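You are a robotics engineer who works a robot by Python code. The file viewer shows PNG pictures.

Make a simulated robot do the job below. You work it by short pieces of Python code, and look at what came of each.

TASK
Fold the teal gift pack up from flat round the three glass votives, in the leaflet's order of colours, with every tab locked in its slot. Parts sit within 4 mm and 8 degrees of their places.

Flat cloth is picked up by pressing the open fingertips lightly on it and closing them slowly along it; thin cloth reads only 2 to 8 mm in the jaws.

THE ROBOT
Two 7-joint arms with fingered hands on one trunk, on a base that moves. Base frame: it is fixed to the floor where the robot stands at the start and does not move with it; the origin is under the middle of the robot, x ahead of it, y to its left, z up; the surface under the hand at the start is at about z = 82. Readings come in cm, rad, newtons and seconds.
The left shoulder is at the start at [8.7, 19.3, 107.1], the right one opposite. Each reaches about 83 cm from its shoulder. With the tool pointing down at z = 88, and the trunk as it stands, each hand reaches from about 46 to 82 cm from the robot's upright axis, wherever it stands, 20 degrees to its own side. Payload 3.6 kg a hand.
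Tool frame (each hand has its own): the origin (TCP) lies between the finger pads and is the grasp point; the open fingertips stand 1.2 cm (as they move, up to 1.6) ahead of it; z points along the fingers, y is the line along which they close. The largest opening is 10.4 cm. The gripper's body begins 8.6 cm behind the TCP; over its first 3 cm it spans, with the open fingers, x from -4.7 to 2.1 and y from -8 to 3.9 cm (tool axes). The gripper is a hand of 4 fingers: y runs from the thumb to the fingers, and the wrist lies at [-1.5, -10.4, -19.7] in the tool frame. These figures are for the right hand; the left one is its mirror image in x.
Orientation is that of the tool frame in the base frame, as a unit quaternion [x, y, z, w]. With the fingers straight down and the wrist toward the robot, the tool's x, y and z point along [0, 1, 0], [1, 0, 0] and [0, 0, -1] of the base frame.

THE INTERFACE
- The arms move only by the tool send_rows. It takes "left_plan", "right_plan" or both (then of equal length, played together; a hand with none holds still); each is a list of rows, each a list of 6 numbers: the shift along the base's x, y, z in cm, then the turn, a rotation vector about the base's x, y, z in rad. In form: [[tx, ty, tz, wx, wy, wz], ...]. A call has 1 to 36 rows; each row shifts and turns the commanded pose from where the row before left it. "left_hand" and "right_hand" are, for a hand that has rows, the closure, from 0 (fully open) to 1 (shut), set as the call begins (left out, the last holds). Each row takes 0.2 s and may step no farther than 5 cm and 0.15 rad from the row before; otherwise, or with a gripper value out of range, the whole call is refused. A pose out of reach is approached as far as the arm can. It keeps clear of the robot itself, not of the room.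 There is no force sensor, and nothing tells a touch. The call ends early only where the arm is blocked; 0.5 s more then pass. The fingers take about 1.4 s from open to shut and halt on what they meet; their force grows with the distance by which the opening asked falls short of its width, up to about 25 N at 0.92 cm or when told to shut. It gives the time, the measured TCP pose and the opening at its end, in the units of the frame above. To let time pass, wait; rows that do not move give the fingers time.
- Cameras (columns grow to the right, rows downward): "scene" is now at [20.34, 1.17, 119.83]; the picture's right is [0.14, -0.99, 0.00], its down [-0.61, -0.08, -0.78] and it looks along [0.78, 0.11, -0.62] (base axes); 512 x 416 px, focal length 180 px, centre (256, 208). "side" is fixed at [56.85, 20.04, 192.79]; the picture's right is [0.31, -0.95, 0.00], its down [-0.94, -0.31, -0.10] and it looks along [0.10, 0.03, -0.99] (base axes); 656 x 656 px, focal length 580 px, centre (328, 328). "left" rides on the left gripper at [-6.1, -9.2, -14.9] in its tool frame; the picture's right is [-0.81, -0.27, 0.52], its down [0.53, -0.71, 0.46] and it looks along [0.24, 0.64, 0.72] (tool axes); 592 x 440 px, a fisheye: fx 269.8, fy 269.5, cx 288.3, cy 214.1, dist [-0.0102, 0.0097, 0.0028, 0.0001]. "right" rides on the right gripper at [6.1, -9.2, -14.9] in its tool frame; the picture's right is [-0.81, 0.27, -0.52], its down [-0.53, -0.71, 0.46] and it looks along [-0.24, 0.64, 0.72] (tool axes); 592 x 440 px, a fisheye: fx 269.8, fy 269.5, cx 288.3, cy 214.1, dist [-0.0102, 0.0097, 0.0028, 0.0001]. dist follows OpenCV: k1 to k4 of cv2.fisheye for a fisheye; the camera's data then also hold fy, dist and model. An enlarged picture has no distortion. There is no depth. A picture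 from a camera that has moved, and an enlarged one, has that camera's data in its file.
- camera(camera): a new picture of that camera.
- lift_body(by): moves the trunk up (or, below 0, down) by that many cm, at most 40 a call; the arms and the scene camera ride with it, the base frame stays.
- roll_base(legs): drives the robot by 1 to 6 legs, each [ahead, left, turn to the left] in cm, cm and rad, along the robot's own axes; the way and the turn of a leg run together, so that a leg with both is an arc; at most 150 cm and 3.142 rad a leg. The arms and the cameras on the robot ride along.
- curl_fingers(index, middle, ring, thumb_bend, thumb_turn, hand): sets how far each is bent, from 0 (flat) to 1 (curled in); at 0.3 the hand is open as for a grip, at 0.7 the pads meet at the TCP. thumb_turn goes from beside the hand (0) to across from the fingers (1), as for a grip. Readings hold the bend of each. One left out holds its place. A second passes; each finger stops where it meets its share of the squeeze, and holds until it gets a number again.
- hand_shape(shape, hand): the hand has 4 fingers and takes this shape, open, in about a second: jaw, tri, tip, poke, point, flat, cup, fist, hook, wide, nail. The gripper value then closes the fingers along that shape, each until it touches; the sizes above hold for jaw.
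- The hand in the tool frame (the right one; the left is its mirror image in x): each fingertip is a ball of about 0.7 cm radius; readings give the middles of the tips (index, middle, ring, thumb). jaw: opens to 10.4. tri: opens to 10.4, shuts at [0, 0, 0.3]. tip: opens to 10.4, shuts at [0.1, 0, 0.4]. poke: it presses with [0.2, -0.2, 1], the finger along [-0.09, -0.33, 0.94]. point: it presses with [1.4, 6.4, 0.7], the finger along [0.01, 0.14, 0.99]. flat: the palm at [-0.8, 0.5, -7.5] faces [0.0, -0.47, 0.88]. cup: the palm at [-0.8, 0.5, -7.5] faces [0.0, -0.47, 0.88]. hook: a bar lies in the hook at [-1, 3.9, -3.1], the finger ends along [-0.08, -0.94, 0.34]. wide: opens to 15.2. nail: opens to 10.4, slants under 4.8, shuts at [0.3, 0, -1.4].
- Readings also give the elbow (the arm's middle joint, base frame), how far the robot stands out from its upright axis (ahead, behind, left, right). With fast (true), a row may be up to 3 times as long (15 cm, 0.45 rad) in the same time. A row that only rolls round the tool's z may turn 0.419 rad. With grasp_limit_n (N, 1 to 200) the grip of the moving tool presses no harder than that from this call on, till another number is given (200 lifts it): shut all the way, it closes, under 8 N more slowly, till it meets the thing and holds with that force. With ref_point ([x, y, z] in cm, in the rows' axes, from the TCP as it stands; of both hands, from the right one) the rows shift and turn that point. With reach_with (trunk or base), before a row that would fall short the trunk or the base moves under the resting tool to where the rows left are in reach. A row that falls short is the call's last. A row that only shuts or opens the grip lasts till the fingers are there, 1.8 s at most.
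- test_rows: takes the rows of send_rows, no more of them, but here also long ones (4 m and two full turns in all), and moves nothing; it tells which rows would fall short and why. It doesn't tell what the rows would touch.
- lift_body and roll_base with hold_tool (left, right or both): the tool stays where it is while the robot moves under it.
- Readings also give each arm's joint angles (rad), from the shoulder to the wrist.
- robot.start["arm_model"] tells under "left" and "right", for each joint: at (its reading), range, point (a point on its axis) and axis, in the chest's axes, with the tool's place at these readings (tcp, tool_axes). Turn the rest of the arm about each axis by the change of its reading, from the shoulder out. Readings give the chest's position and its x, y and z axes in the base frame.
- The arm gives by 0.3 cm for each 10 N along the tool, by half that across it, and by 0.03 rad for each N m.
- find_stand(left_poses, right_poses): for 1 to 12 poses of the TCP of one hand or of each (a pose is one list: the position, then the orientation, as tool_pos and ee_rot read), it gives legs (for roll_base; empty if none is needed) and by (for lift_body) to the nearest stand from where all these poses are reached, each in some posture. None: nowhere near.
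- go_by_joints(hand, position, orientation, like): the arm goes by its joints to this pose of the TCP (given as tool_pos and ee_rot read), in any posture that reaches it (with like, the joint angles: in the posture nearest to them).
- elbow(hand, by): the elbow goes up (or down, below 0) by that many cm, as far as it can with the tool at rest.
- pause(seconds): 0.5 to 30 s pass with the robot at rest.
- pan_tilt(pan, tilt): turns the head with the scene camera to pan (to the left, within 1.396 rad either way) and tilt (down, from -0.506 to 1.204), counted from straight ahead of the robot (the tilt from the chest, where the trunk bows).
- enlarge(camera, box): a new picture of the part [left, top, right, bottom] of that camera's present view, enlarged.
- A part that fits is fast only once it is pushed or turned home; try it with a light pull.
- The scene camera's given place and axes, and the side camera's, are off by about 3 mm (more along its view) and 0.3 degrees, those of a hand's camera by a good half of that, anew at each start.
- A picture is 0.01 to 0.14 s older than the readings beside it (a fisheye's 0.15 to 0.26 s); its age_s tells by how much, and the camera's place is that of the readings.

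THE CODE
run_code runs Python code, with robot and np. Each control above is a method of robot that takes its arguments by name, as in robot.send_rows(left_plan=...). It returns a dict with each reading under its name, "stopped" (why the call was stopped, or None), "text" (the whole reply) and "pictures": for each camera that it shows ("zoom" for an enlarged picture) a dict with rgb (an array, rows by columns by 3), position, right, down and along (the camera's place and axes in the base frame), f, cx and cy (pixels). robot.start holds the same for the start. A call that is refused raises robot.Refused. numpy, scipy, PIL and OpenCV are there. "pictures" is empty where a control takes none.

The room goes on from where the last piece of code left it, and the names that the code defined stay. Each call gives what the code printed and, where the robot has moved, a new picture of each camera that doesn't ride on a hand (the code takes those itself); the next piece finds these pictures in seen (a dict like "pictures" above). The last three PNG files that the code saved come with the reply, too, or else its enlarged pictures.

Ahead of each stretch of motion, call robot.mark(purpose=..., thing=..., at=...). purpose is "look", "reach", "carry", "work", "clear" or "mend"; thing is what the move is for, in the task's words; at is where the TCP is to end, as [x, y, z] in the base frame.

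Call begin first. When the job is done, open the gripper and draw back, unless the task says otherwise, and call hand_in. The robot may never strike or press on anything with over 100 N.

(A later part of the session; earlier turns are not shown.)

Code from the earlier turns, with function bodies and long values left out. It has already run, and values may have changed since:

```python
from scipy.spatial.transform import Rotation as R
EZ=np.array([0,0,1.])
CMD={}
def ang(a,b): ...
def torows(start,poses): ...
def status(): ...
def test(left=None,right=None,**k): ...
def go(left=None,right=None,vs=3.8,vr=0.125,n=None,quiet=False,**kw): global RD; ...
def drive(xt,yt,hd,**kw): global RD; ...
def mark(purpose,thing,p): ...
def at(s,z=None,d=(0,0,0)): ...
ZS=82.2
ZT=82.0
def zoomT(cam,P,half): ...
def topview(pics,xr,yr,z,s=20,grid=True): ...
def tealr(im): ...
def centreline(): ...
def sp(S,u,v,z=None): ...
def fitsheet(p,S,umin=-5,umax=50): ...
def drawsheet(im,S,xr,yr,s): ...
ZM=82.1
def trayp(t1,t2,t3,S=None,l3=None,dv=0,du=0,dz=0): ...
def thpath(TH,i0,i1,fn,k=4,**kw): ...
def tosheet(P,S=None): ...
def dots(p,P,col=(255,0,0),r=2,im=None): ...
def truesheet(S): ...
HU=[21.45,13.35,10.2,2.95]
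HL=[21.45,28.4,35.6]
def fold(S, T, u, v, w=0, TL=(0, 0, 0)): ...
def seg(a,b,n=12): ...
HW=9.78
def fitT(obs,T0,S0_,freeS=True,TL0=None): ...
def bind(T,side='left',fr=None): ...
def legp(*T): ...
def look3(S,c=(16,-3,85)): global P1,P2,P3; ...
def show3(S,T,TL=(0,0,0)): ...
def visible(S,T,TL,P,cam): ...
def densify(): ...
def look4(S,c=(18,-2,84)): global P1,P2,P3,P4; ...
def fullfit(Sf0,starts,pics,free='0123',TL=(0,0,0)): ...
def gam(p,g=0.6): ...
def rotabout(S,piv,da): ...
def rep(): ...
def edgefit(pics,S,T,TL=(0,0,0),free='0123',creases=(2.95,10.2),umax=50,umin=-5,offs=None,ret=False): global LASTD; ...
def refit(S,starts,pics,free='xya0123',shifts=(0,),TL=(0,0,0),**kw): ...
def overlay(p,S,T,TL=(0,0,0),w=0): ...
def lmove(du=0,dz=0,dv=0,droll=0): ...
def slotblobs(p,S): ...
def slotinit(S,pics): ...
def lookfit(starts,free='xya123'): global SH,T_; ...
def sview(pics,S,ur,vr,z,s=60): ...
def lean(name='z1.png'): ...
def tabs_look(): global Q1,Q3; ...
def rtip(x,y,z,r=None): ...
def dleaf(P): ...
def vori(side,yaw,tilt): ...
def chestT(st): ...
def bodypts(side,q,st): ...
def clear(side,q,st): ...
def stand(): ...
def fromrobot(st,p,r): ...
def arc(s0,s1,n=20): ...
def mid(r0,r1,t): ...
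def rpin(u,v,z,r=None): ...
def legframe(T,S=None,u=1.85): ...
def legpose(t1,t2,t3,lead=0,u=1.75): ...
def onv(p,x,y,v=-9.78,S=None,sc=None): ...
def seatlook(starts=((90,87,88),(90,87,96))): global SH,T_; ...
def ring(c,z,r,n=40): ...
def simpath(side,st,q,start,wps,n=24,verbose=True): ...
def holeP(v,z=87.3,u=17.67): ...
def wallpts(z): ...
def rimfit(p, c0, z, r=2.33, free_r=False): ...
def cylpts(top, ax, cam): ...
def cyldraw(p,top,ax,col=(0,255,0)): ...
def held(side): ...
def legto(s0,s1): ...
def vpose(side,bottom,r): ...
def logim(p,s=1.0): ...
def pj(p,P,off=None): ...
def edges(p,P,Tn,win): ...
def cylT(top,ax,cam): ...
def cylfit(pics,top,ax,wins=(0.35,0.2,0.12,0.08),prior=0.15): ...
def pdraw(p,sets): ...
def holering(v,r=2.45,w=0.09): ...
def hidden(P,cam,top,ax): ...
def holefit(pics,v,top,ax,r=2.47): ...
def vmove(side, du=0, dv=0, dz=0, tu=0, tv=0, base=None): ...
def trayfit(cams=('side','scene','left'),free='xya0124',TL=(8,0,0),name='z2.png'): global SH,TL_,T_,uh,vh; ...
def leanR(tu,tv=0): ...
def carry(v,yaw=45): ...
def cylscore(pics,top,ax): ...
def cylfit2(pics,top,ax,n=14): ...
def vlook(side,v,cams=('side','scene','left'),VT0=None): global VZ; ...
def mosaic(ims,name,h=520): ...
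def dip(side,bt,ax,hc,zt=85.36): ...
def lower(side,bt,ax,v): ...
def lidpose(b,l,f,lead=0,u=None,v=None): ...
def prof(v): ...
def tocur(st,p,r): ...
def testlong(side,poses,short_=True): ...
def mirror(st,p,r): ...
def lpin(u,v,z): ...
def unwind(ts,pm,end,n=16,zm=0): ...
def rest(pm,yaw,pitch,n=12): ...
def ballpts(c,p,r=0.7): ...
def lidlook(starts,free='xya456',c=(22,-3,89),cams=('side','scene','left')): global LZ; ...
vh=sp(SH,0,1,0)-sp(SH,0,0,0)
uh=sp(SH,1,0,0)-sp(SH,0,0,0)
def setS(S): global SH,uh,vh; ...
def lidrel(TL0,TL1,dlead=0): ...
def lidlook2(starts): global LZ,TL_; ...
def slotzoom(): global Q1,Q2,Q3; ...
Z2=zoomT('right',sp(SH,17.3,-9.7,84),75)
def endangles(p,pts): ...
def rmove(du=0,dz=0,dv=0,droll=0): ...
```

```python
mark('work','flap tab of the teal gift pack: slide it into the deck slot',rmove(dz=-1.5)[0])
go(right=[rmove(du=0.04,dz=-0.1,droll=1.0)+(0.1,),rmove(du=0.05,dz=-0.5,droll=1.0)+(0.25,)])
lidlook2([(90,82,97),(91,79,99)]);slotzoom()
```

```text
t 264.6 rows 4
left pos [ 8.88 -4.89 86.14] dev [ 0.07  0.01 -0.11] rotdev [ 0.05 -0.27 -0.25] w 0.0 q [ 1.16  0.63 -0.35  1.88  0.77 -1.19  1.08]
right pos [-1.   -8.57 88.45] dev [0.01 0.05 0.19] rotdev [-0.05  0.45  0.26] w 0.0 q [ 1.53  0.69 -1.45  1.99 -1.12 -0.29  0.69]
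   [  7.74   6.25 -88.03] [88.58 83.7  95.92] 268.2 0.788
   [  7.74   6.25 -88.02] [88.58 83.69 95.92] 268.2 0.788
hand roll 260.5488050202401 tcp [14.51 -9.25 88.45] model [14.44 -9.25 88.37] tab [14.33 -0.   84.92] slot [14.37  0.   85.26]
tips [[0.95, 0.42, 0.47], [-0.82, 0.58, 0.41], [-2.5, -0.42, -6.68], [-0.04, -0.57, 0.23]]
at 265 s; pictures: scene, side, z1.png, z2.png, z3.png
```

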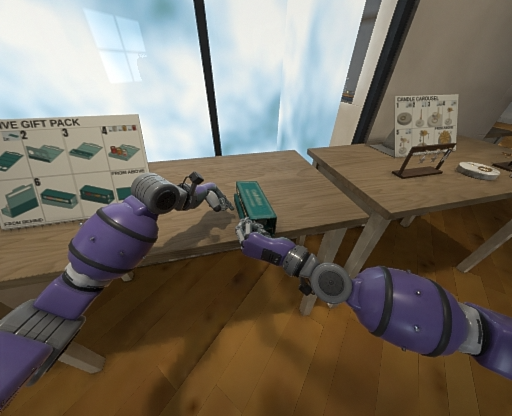

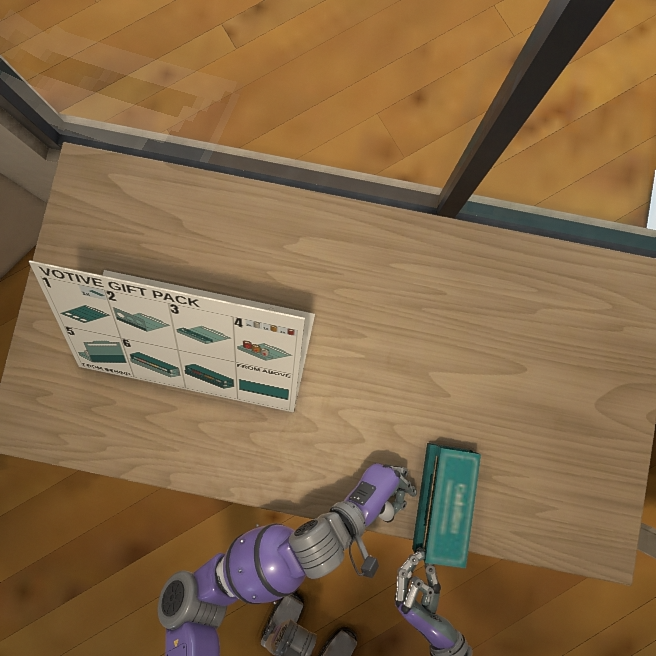

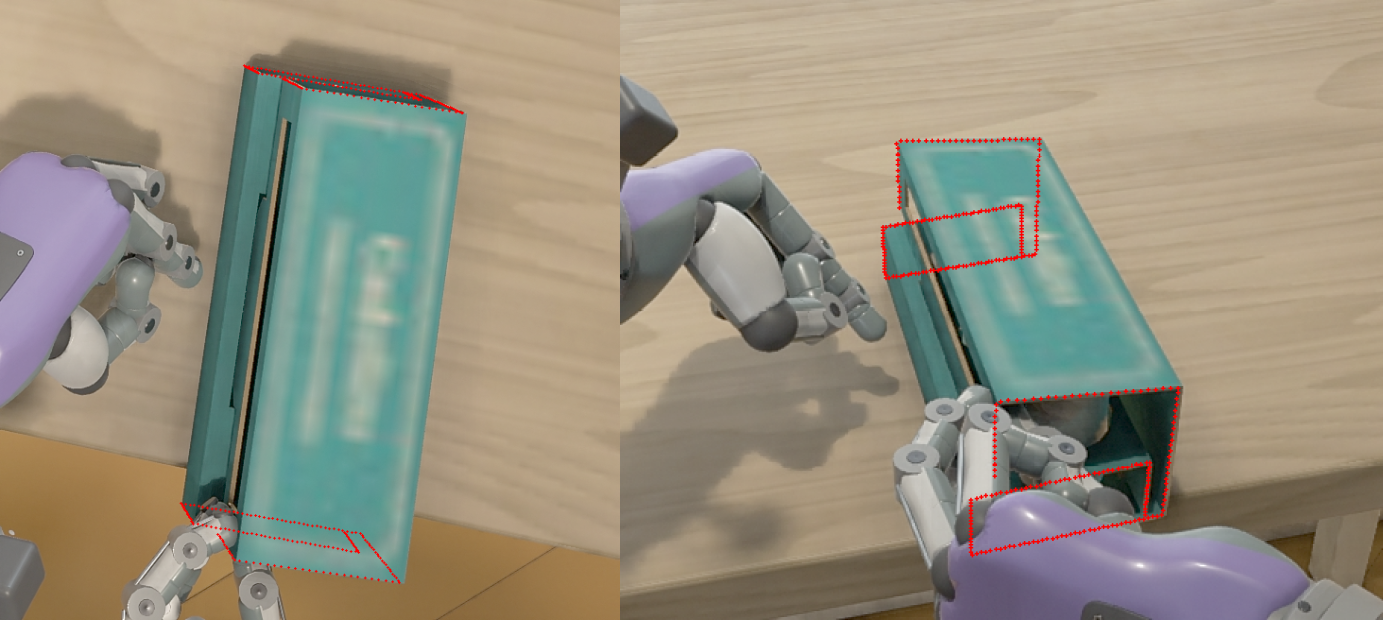

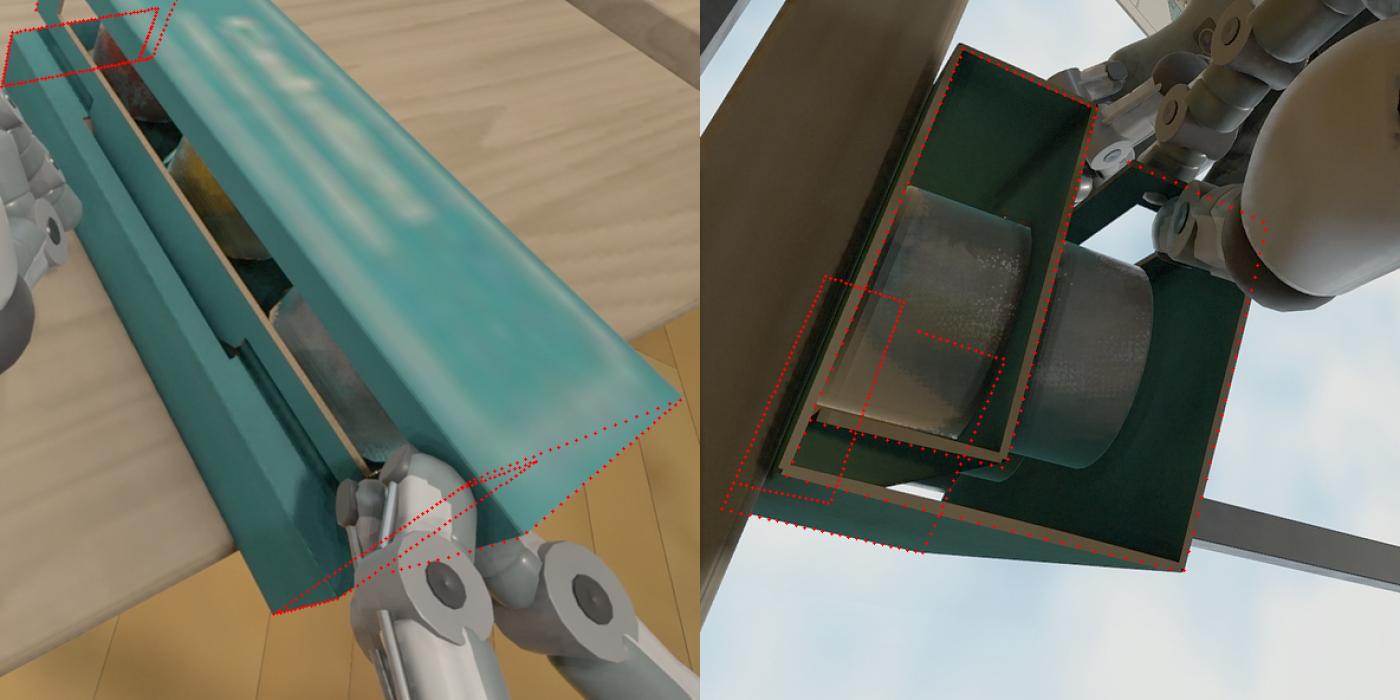

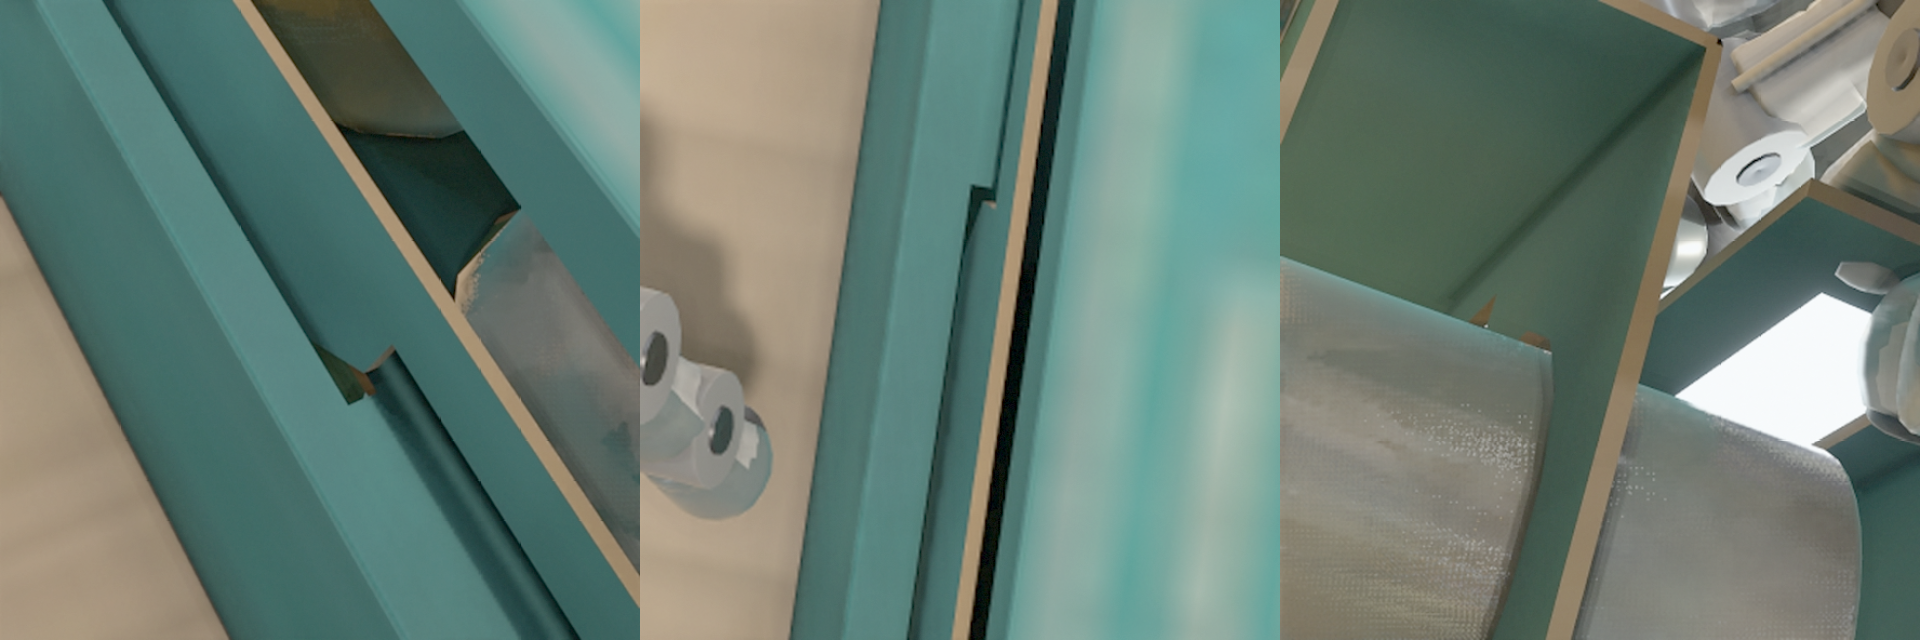

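```python
go(right=[rmove(du=-0.12,dz=-0.92,droll=0)+(0.35,)])
lidlook2([(90,89.5,90),(89,88,93)]);slotzoom()
```

```text
t 265.9 rows 4
left pos [ 8.88 -4.89 86.14] dev [ 0.07  0.01 -0.11] rotdev [ 0.05 -0.27 -0.25] w 0.0 q [ 1.16  0.63 -0.35  1.88  0.77 -1.19  1.08]
right pos [-1.08 -8.33 87.37] dev [-0.07  0.17  0.03] rotdev [0.03 0.46 0.18] w 0.0 q [ 1.49  0.68 -1.42  1.97 -1.18 -0.28  0.72]
   [  7.66   6.28 -87.8 ] [89.43 90.84 88.17] 268.4 0.812
   [  7.64   6.3  -87.71] [89.76 90.5  92.71] 273.0 0.785
hand roll 260.4672005758563 tcp [14.26 -9.3  87.37] model [14.27 -9.25 87.37] tab [14.18  0.   83.92] slot [14.37  0.   85.26]
tips [[0.9, 0.44, 0.3], [-1.14, 0.72, 0.49], [-2.5, -0.42, -6.68], [-0.04, -0.57, 0.23]]
at 266 s; pictures: scene, side, z1.png, z2.png, z3.png
```

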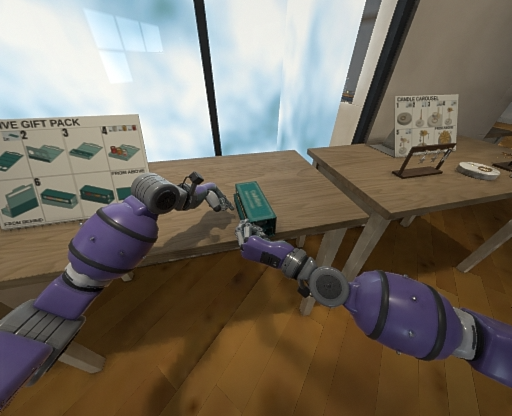

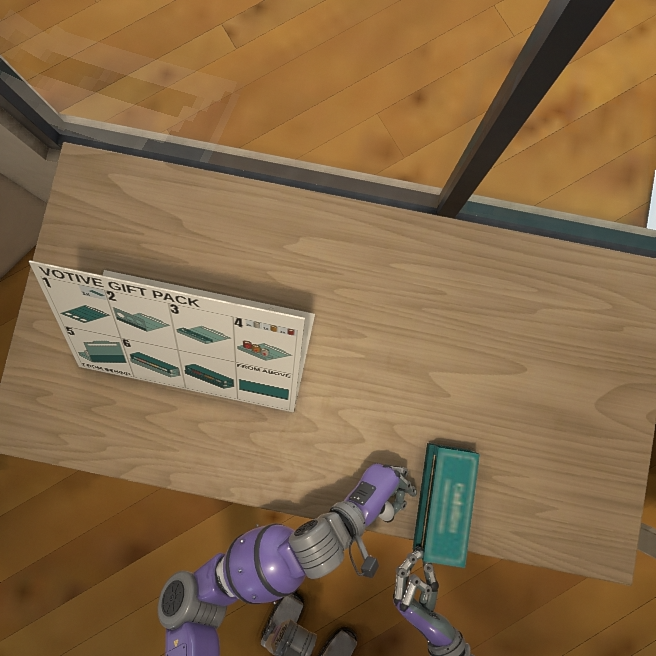

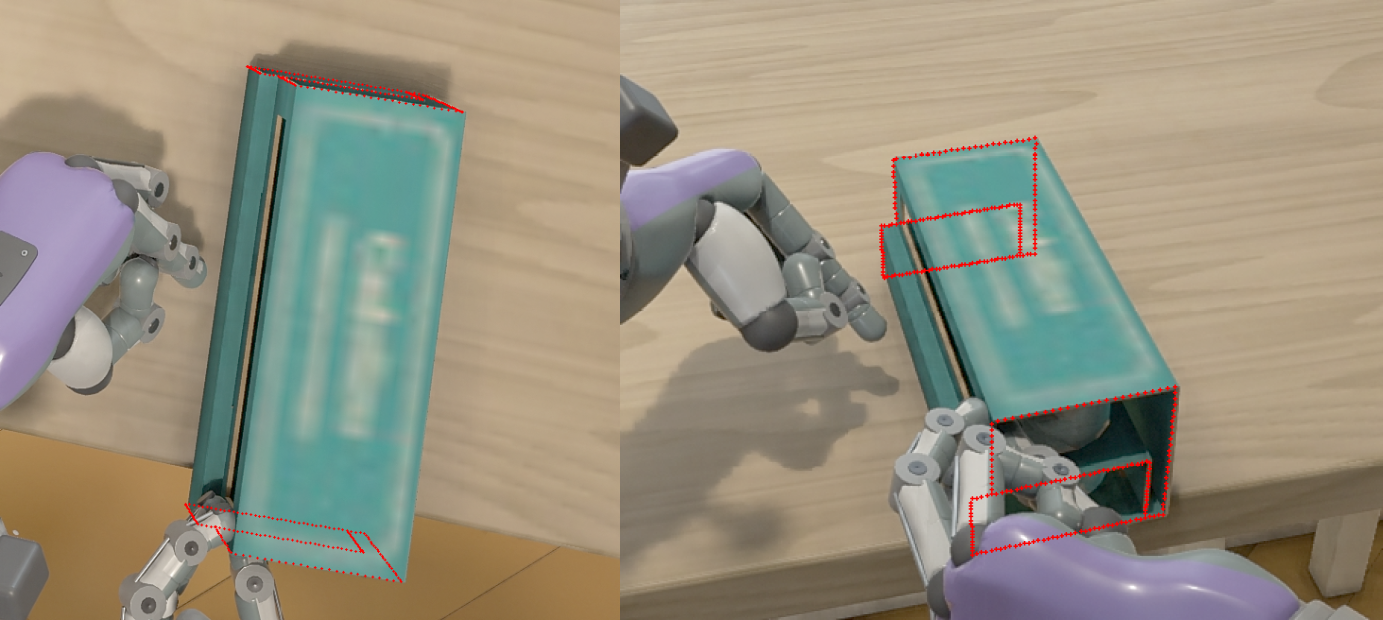

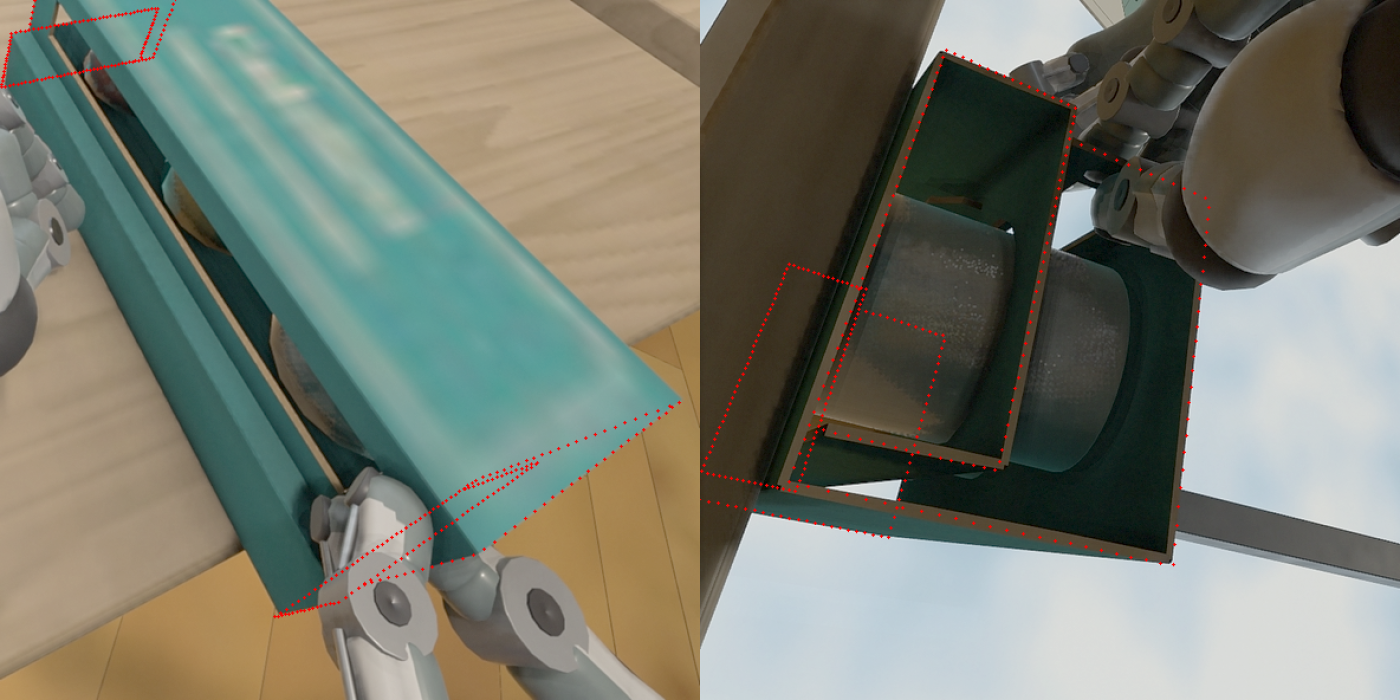

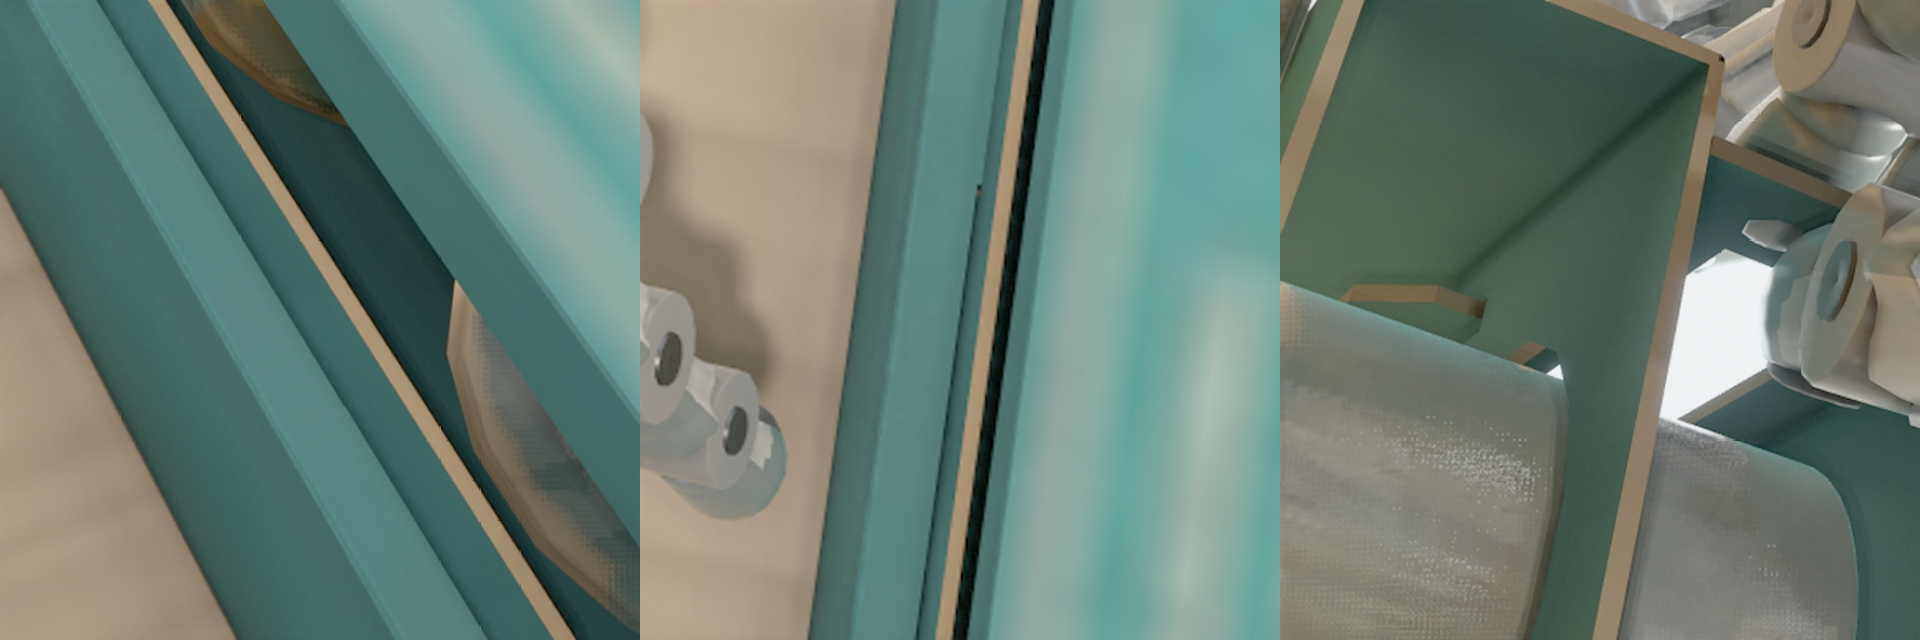

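```python
mark('work','flap tab of the teal gift pack: press it home',rmove(dz=-0.5)[0])
go(right=[rmove(du=0.03,dz=-0.5,droll=0)],n=3)
lidlook2([(89.5,90.8,89.5)]);slotzoom()
```

```text
t 267.0 rows 3
left pos [ 8.93 -4.76 86.2 ] dev [ 0.11  0.15 -0.05] rotdev [ 0.05 -0.27 -0.25] w 0.0 q [ 1.16  0.63 -0.35  1.88  0.77 -1.18  1.08]
right pos [-1.05 -8.44 87.28] dev [-0.04  0.09  0.44] rotdev [-0.07 -0.03  0.22] w 0.0 q [ 1.47  0.67 -1.41  1.96 -1.22 -0.27  0.74]
   [  7.68   6.28 -87.8 ] [90.32 89.94 89.29] 269.5 0.815
hand roll 260.57177507727124 tcp [14.38 -9.29 87.28] model [14.2  -9.25 87.37] tab [14.17 -0.   83.92] slot [14.37 -0.   85.26]
tips [[0.9, 0.44, 0.3], [-0.76, 0.64, 0.45], [-2.5, -0.42, -6.68], [-0.04, -0.57, 0.23]]
at 267 s; pictures: scene, side, z1.png, z2.png, z3.png
```

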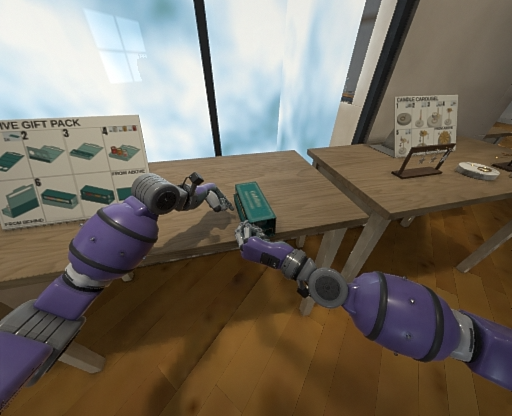

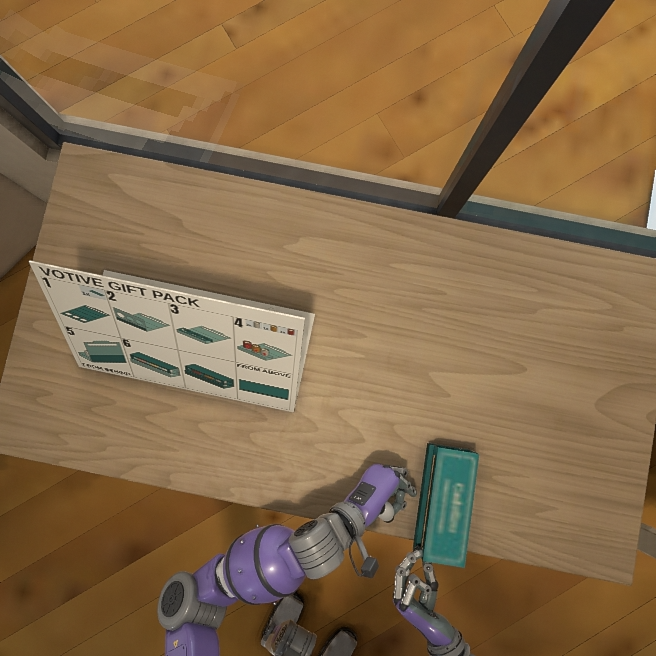

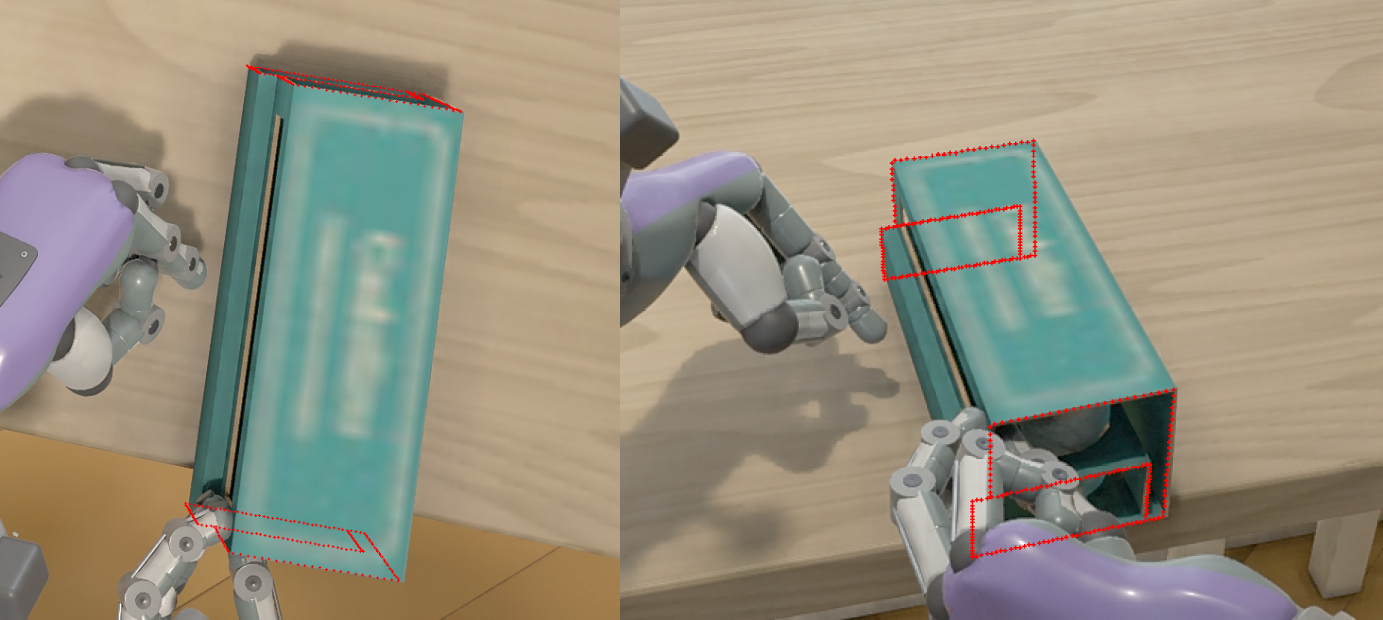

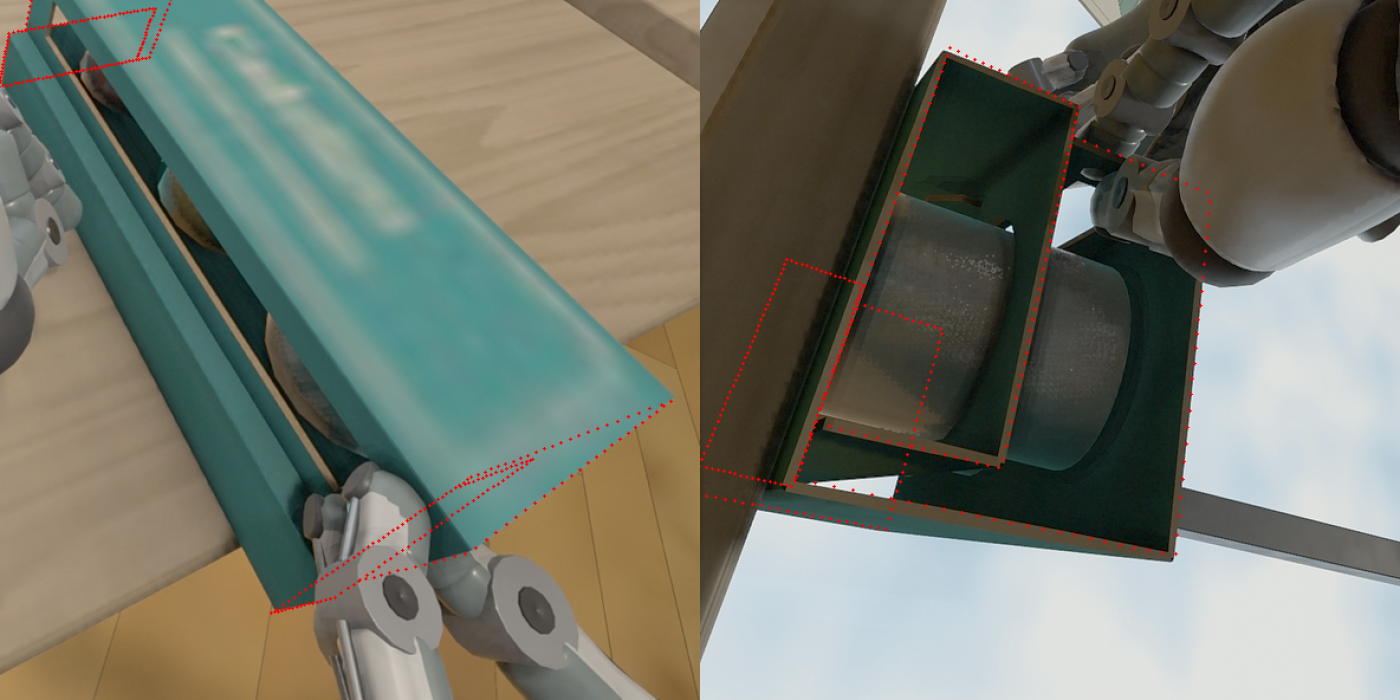

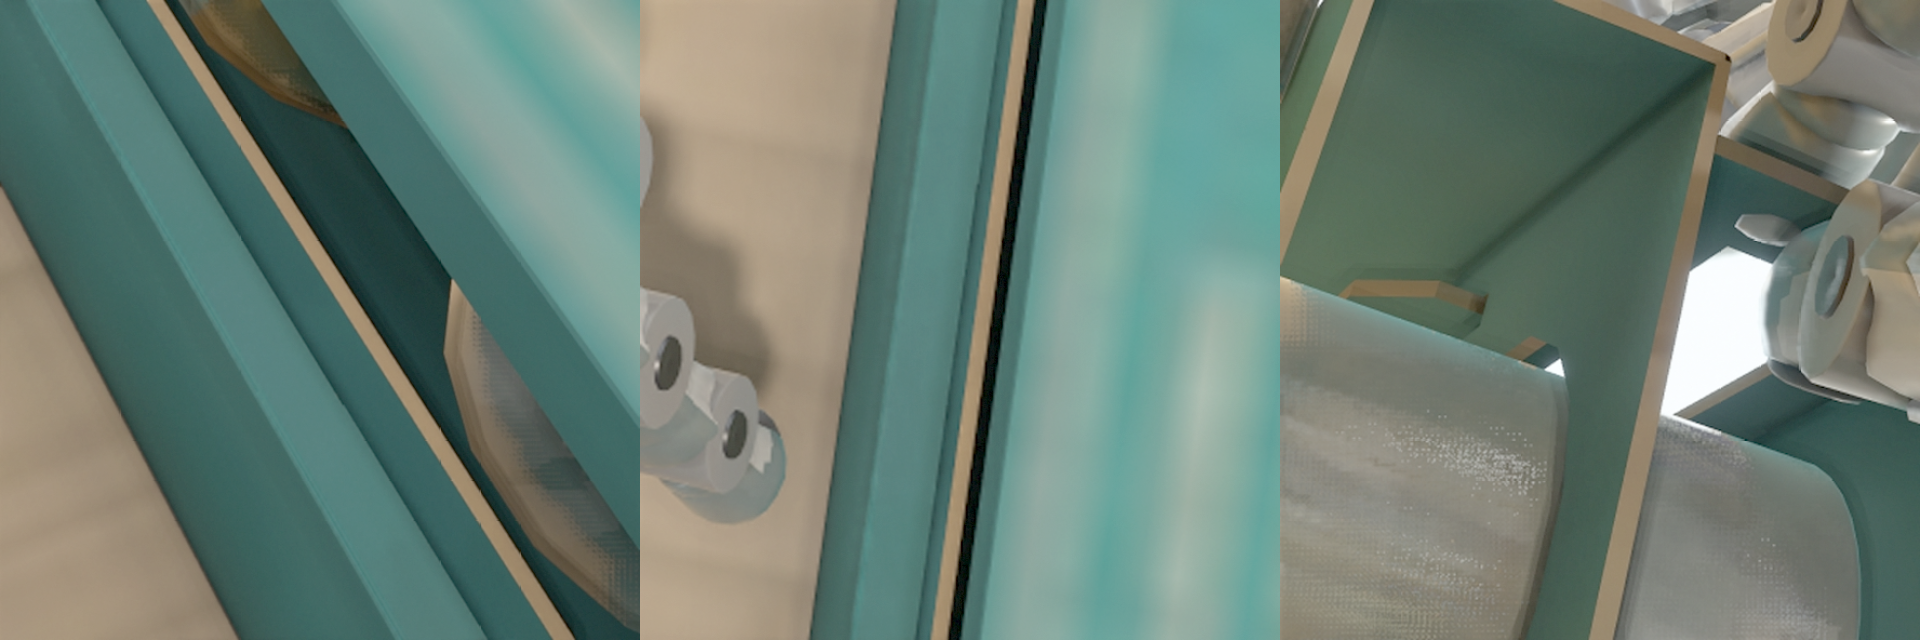

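```python
status()
```

```text
left pos [ 8.93 -4.76 86.2 ] dev [ 0.11  0.15 -0.05] rotdev [ 0.05 -0.27 -0.25] w 0.0 q [ 1.16  0.63 -0.35  1.88  0.77 -1.18  1.08]
right pos [-1.05 -8.44 87.28] dev [-0.04  0.09  0.44] rotdev [-0.07 -0.03  0.22] w 0.0 q [ 1.47  0.67 -1.41  1.96 -1.22 -0.27  0.74]
at 267 s; pictures: none, as the robot has not moved
```

```python
mark('clear','lid flap of the gift pack',rmove(dz=0.4)[0])
go(right=[rmove(dz=0.4)],n=3,right_hand=0.87)
lidlook2([(90,90,90)]);slotzoom()
```

```text
t 268.1 rows 3
left pos [ 8.98 -4.77 86.2 ] dev [ 0.16  0.13 -0.05] rotdev [ 0.05 -0.27 -0.25] w 0.0 q [ 1.16  0.63 -0.35  1.88  0.77 -1.18  1.08]
right pos [-0.94 -8.51 87.37] dev [0.07 0.03 0.13] rotdev [-0.07 -0.03  0.22] w 1.31 q [ 1.47  0.67 -1.41  1.96 -1.23 -0.27  0.74]
   [  7.64   6.28 -87.46] [95.46 94.44 75.45] 265.3 0.594
hand roll 260.57177507727124 tcp [14.39 -9.22 87.37] model [13.56 -9.25 86.14] tab [13.28  0.   82.7 ] slot [14.37  0.   85.26]
tips [[0.9, 1.36, 0.45], [-0.83, 1.27, 0.43], [-2.53, -0.53, -6.22], [-0.15, -1.49, 0.33]]
at 268 s; pictures: scene, side, z1.png, z2.png, z3.png
```

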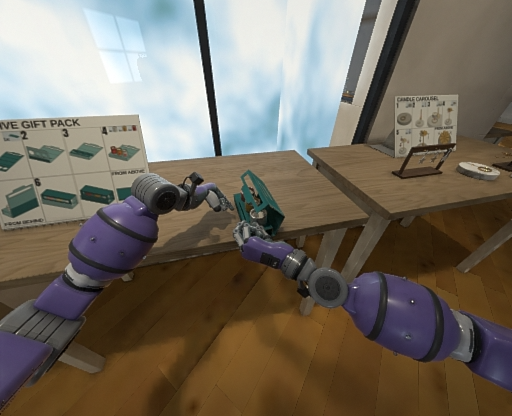

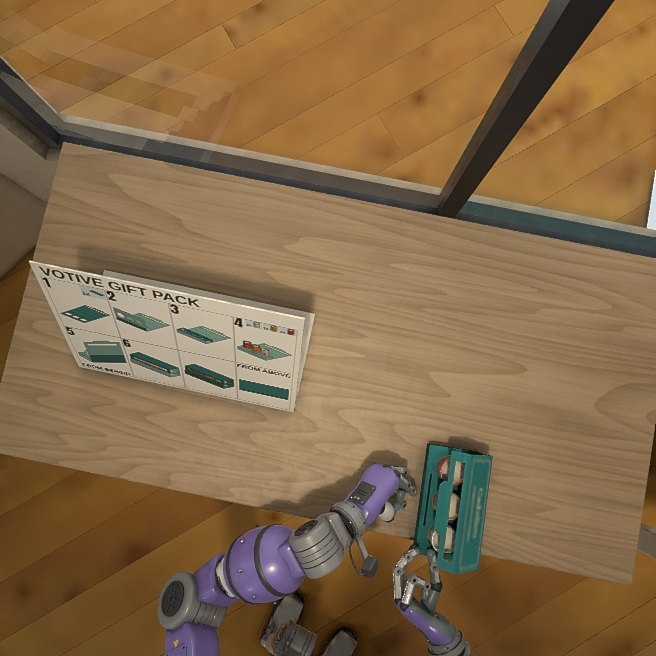

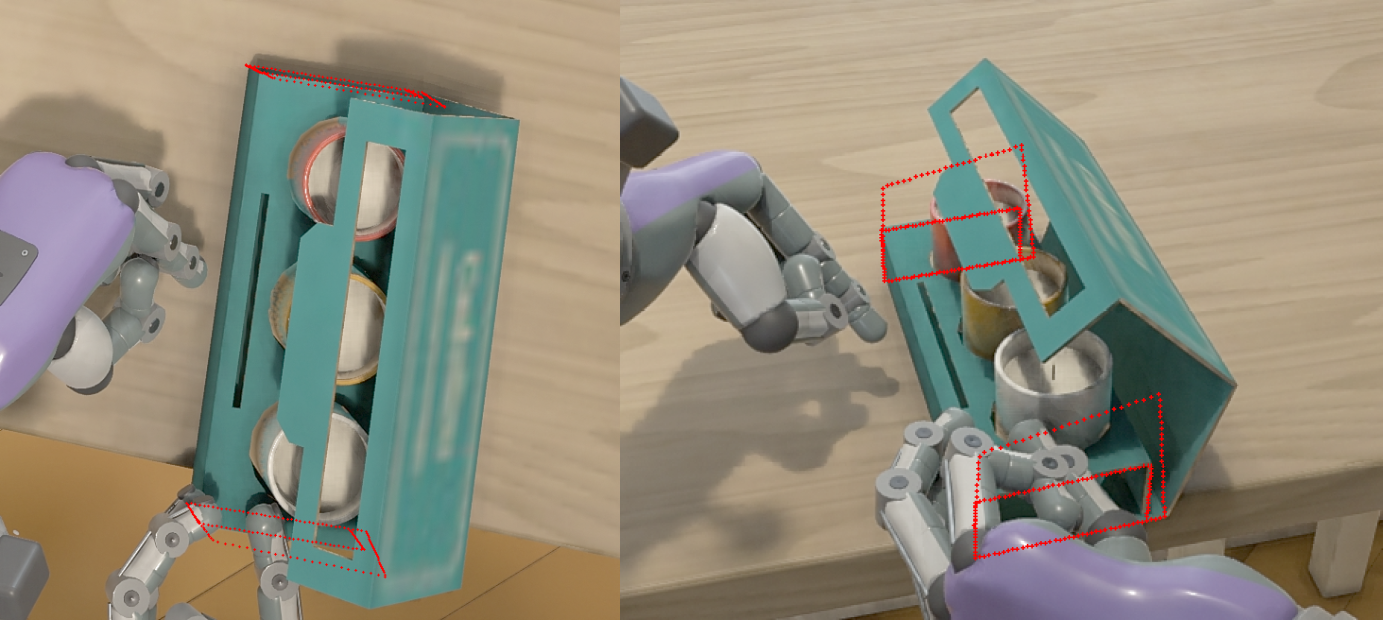

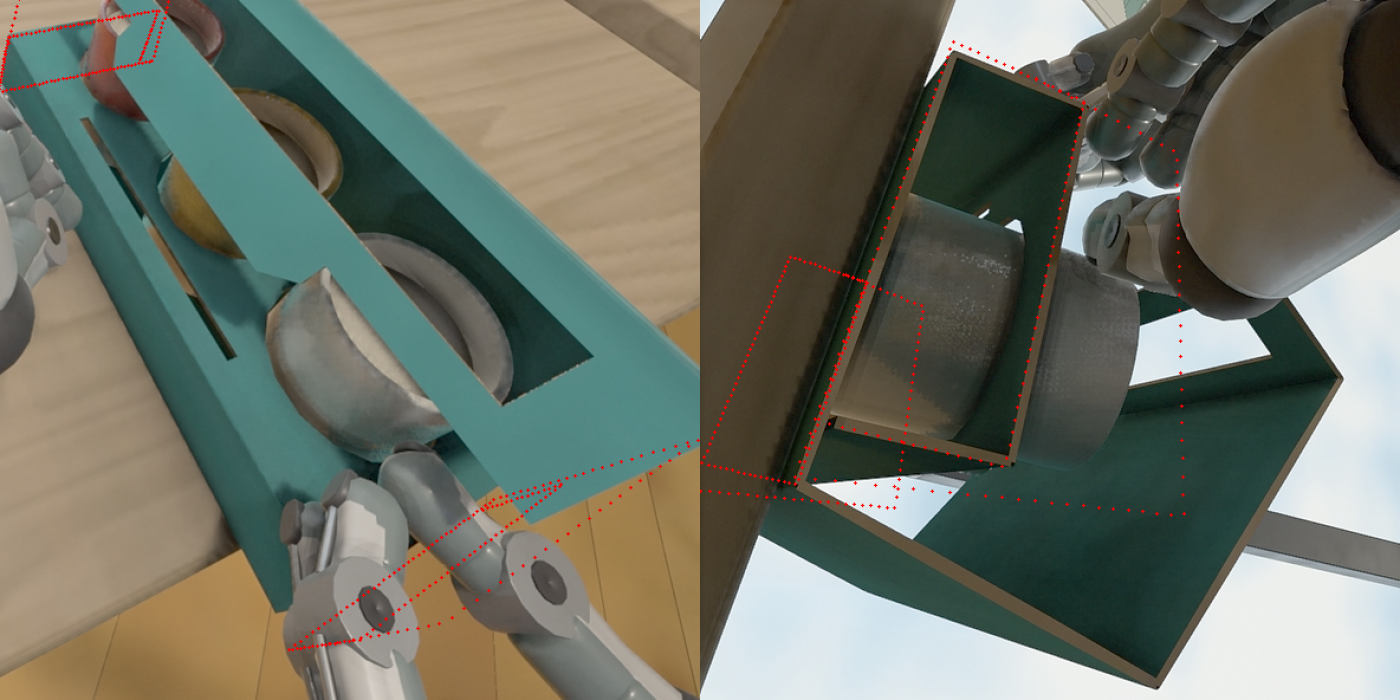

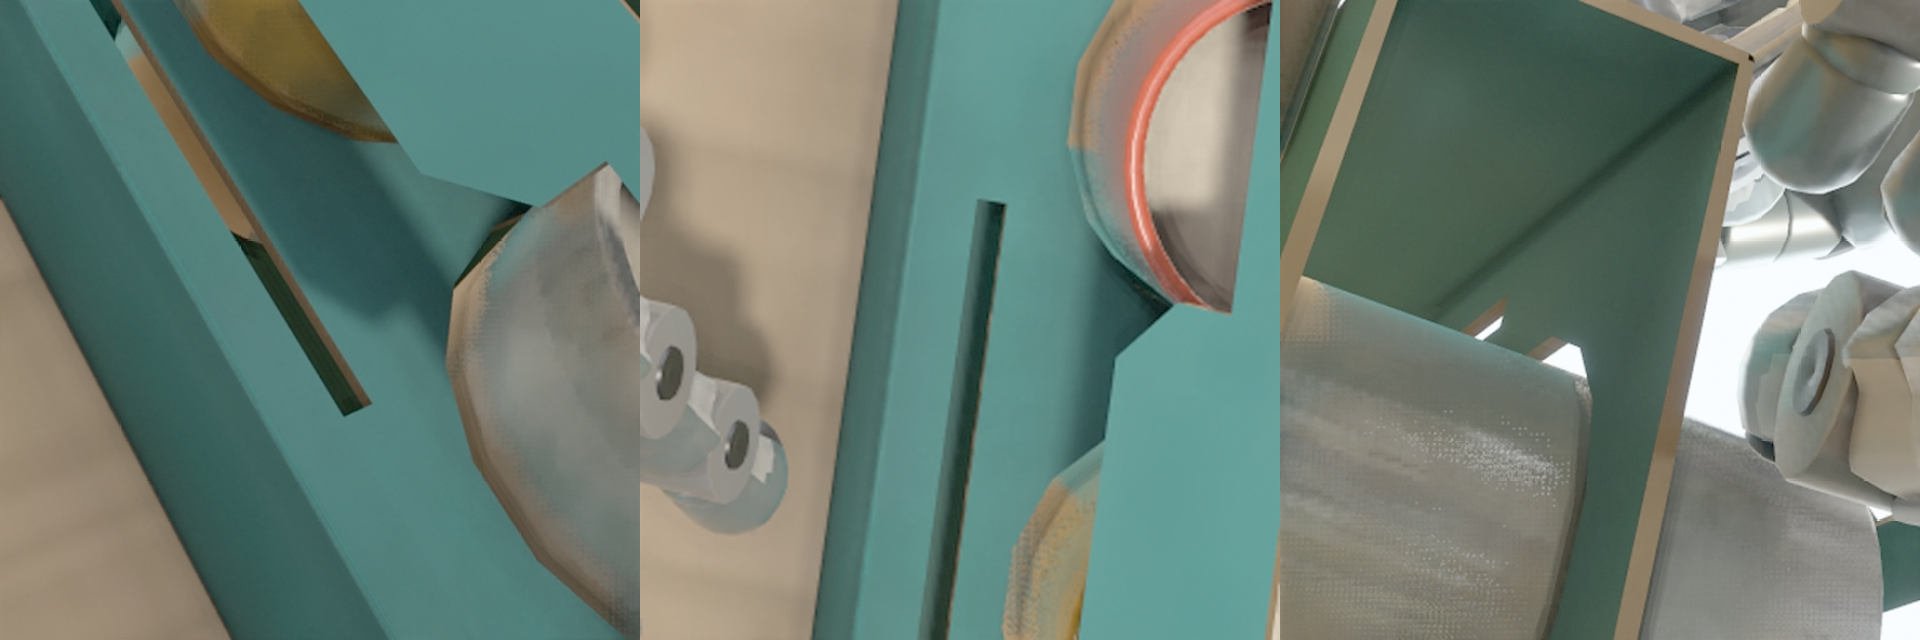

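```python
print(HU,HL,HW,ZM,ZS,ZT)
print(go.__code__.co_filename, rmove.__code__.co_filename, lidpose.__code__.co_filename)
lidlook2([(60,65,88),(65,60,90),(55,70,92),(62,62,85)])
```

```text
[21.45, 13.35, 10.2, 2.95] [21.45, 28.4, 35.6] 9.78 82.1 82.2 82.0
code17 code161 code137
   [  7.61   6.25 -87.51] [ 72.17  52.88 125.99] 251.0 0.592
   [  7.6    6.25 -87.51] [ 72.34  52.58 126.1 ] 251.0 0.592
   [  7.6    6.24 -87.45] [71.35 52.35 99.68] 223.4 0.587
hand roll 260.57177507727124 tcp [14.37 -9.17 87.37] model [18.91 -9.25 93.05] tab [17.79  0.   89.79] slot [14.37  0.   85.26]
tips [[0.9, 1.36, 0.45], [-0.83, 1.27, 0.43], [-2.53, -0.53, -6.22], [-0.15, -1.49, 0.33]]
at 268 s; pictures: z1.png, z2.png
```

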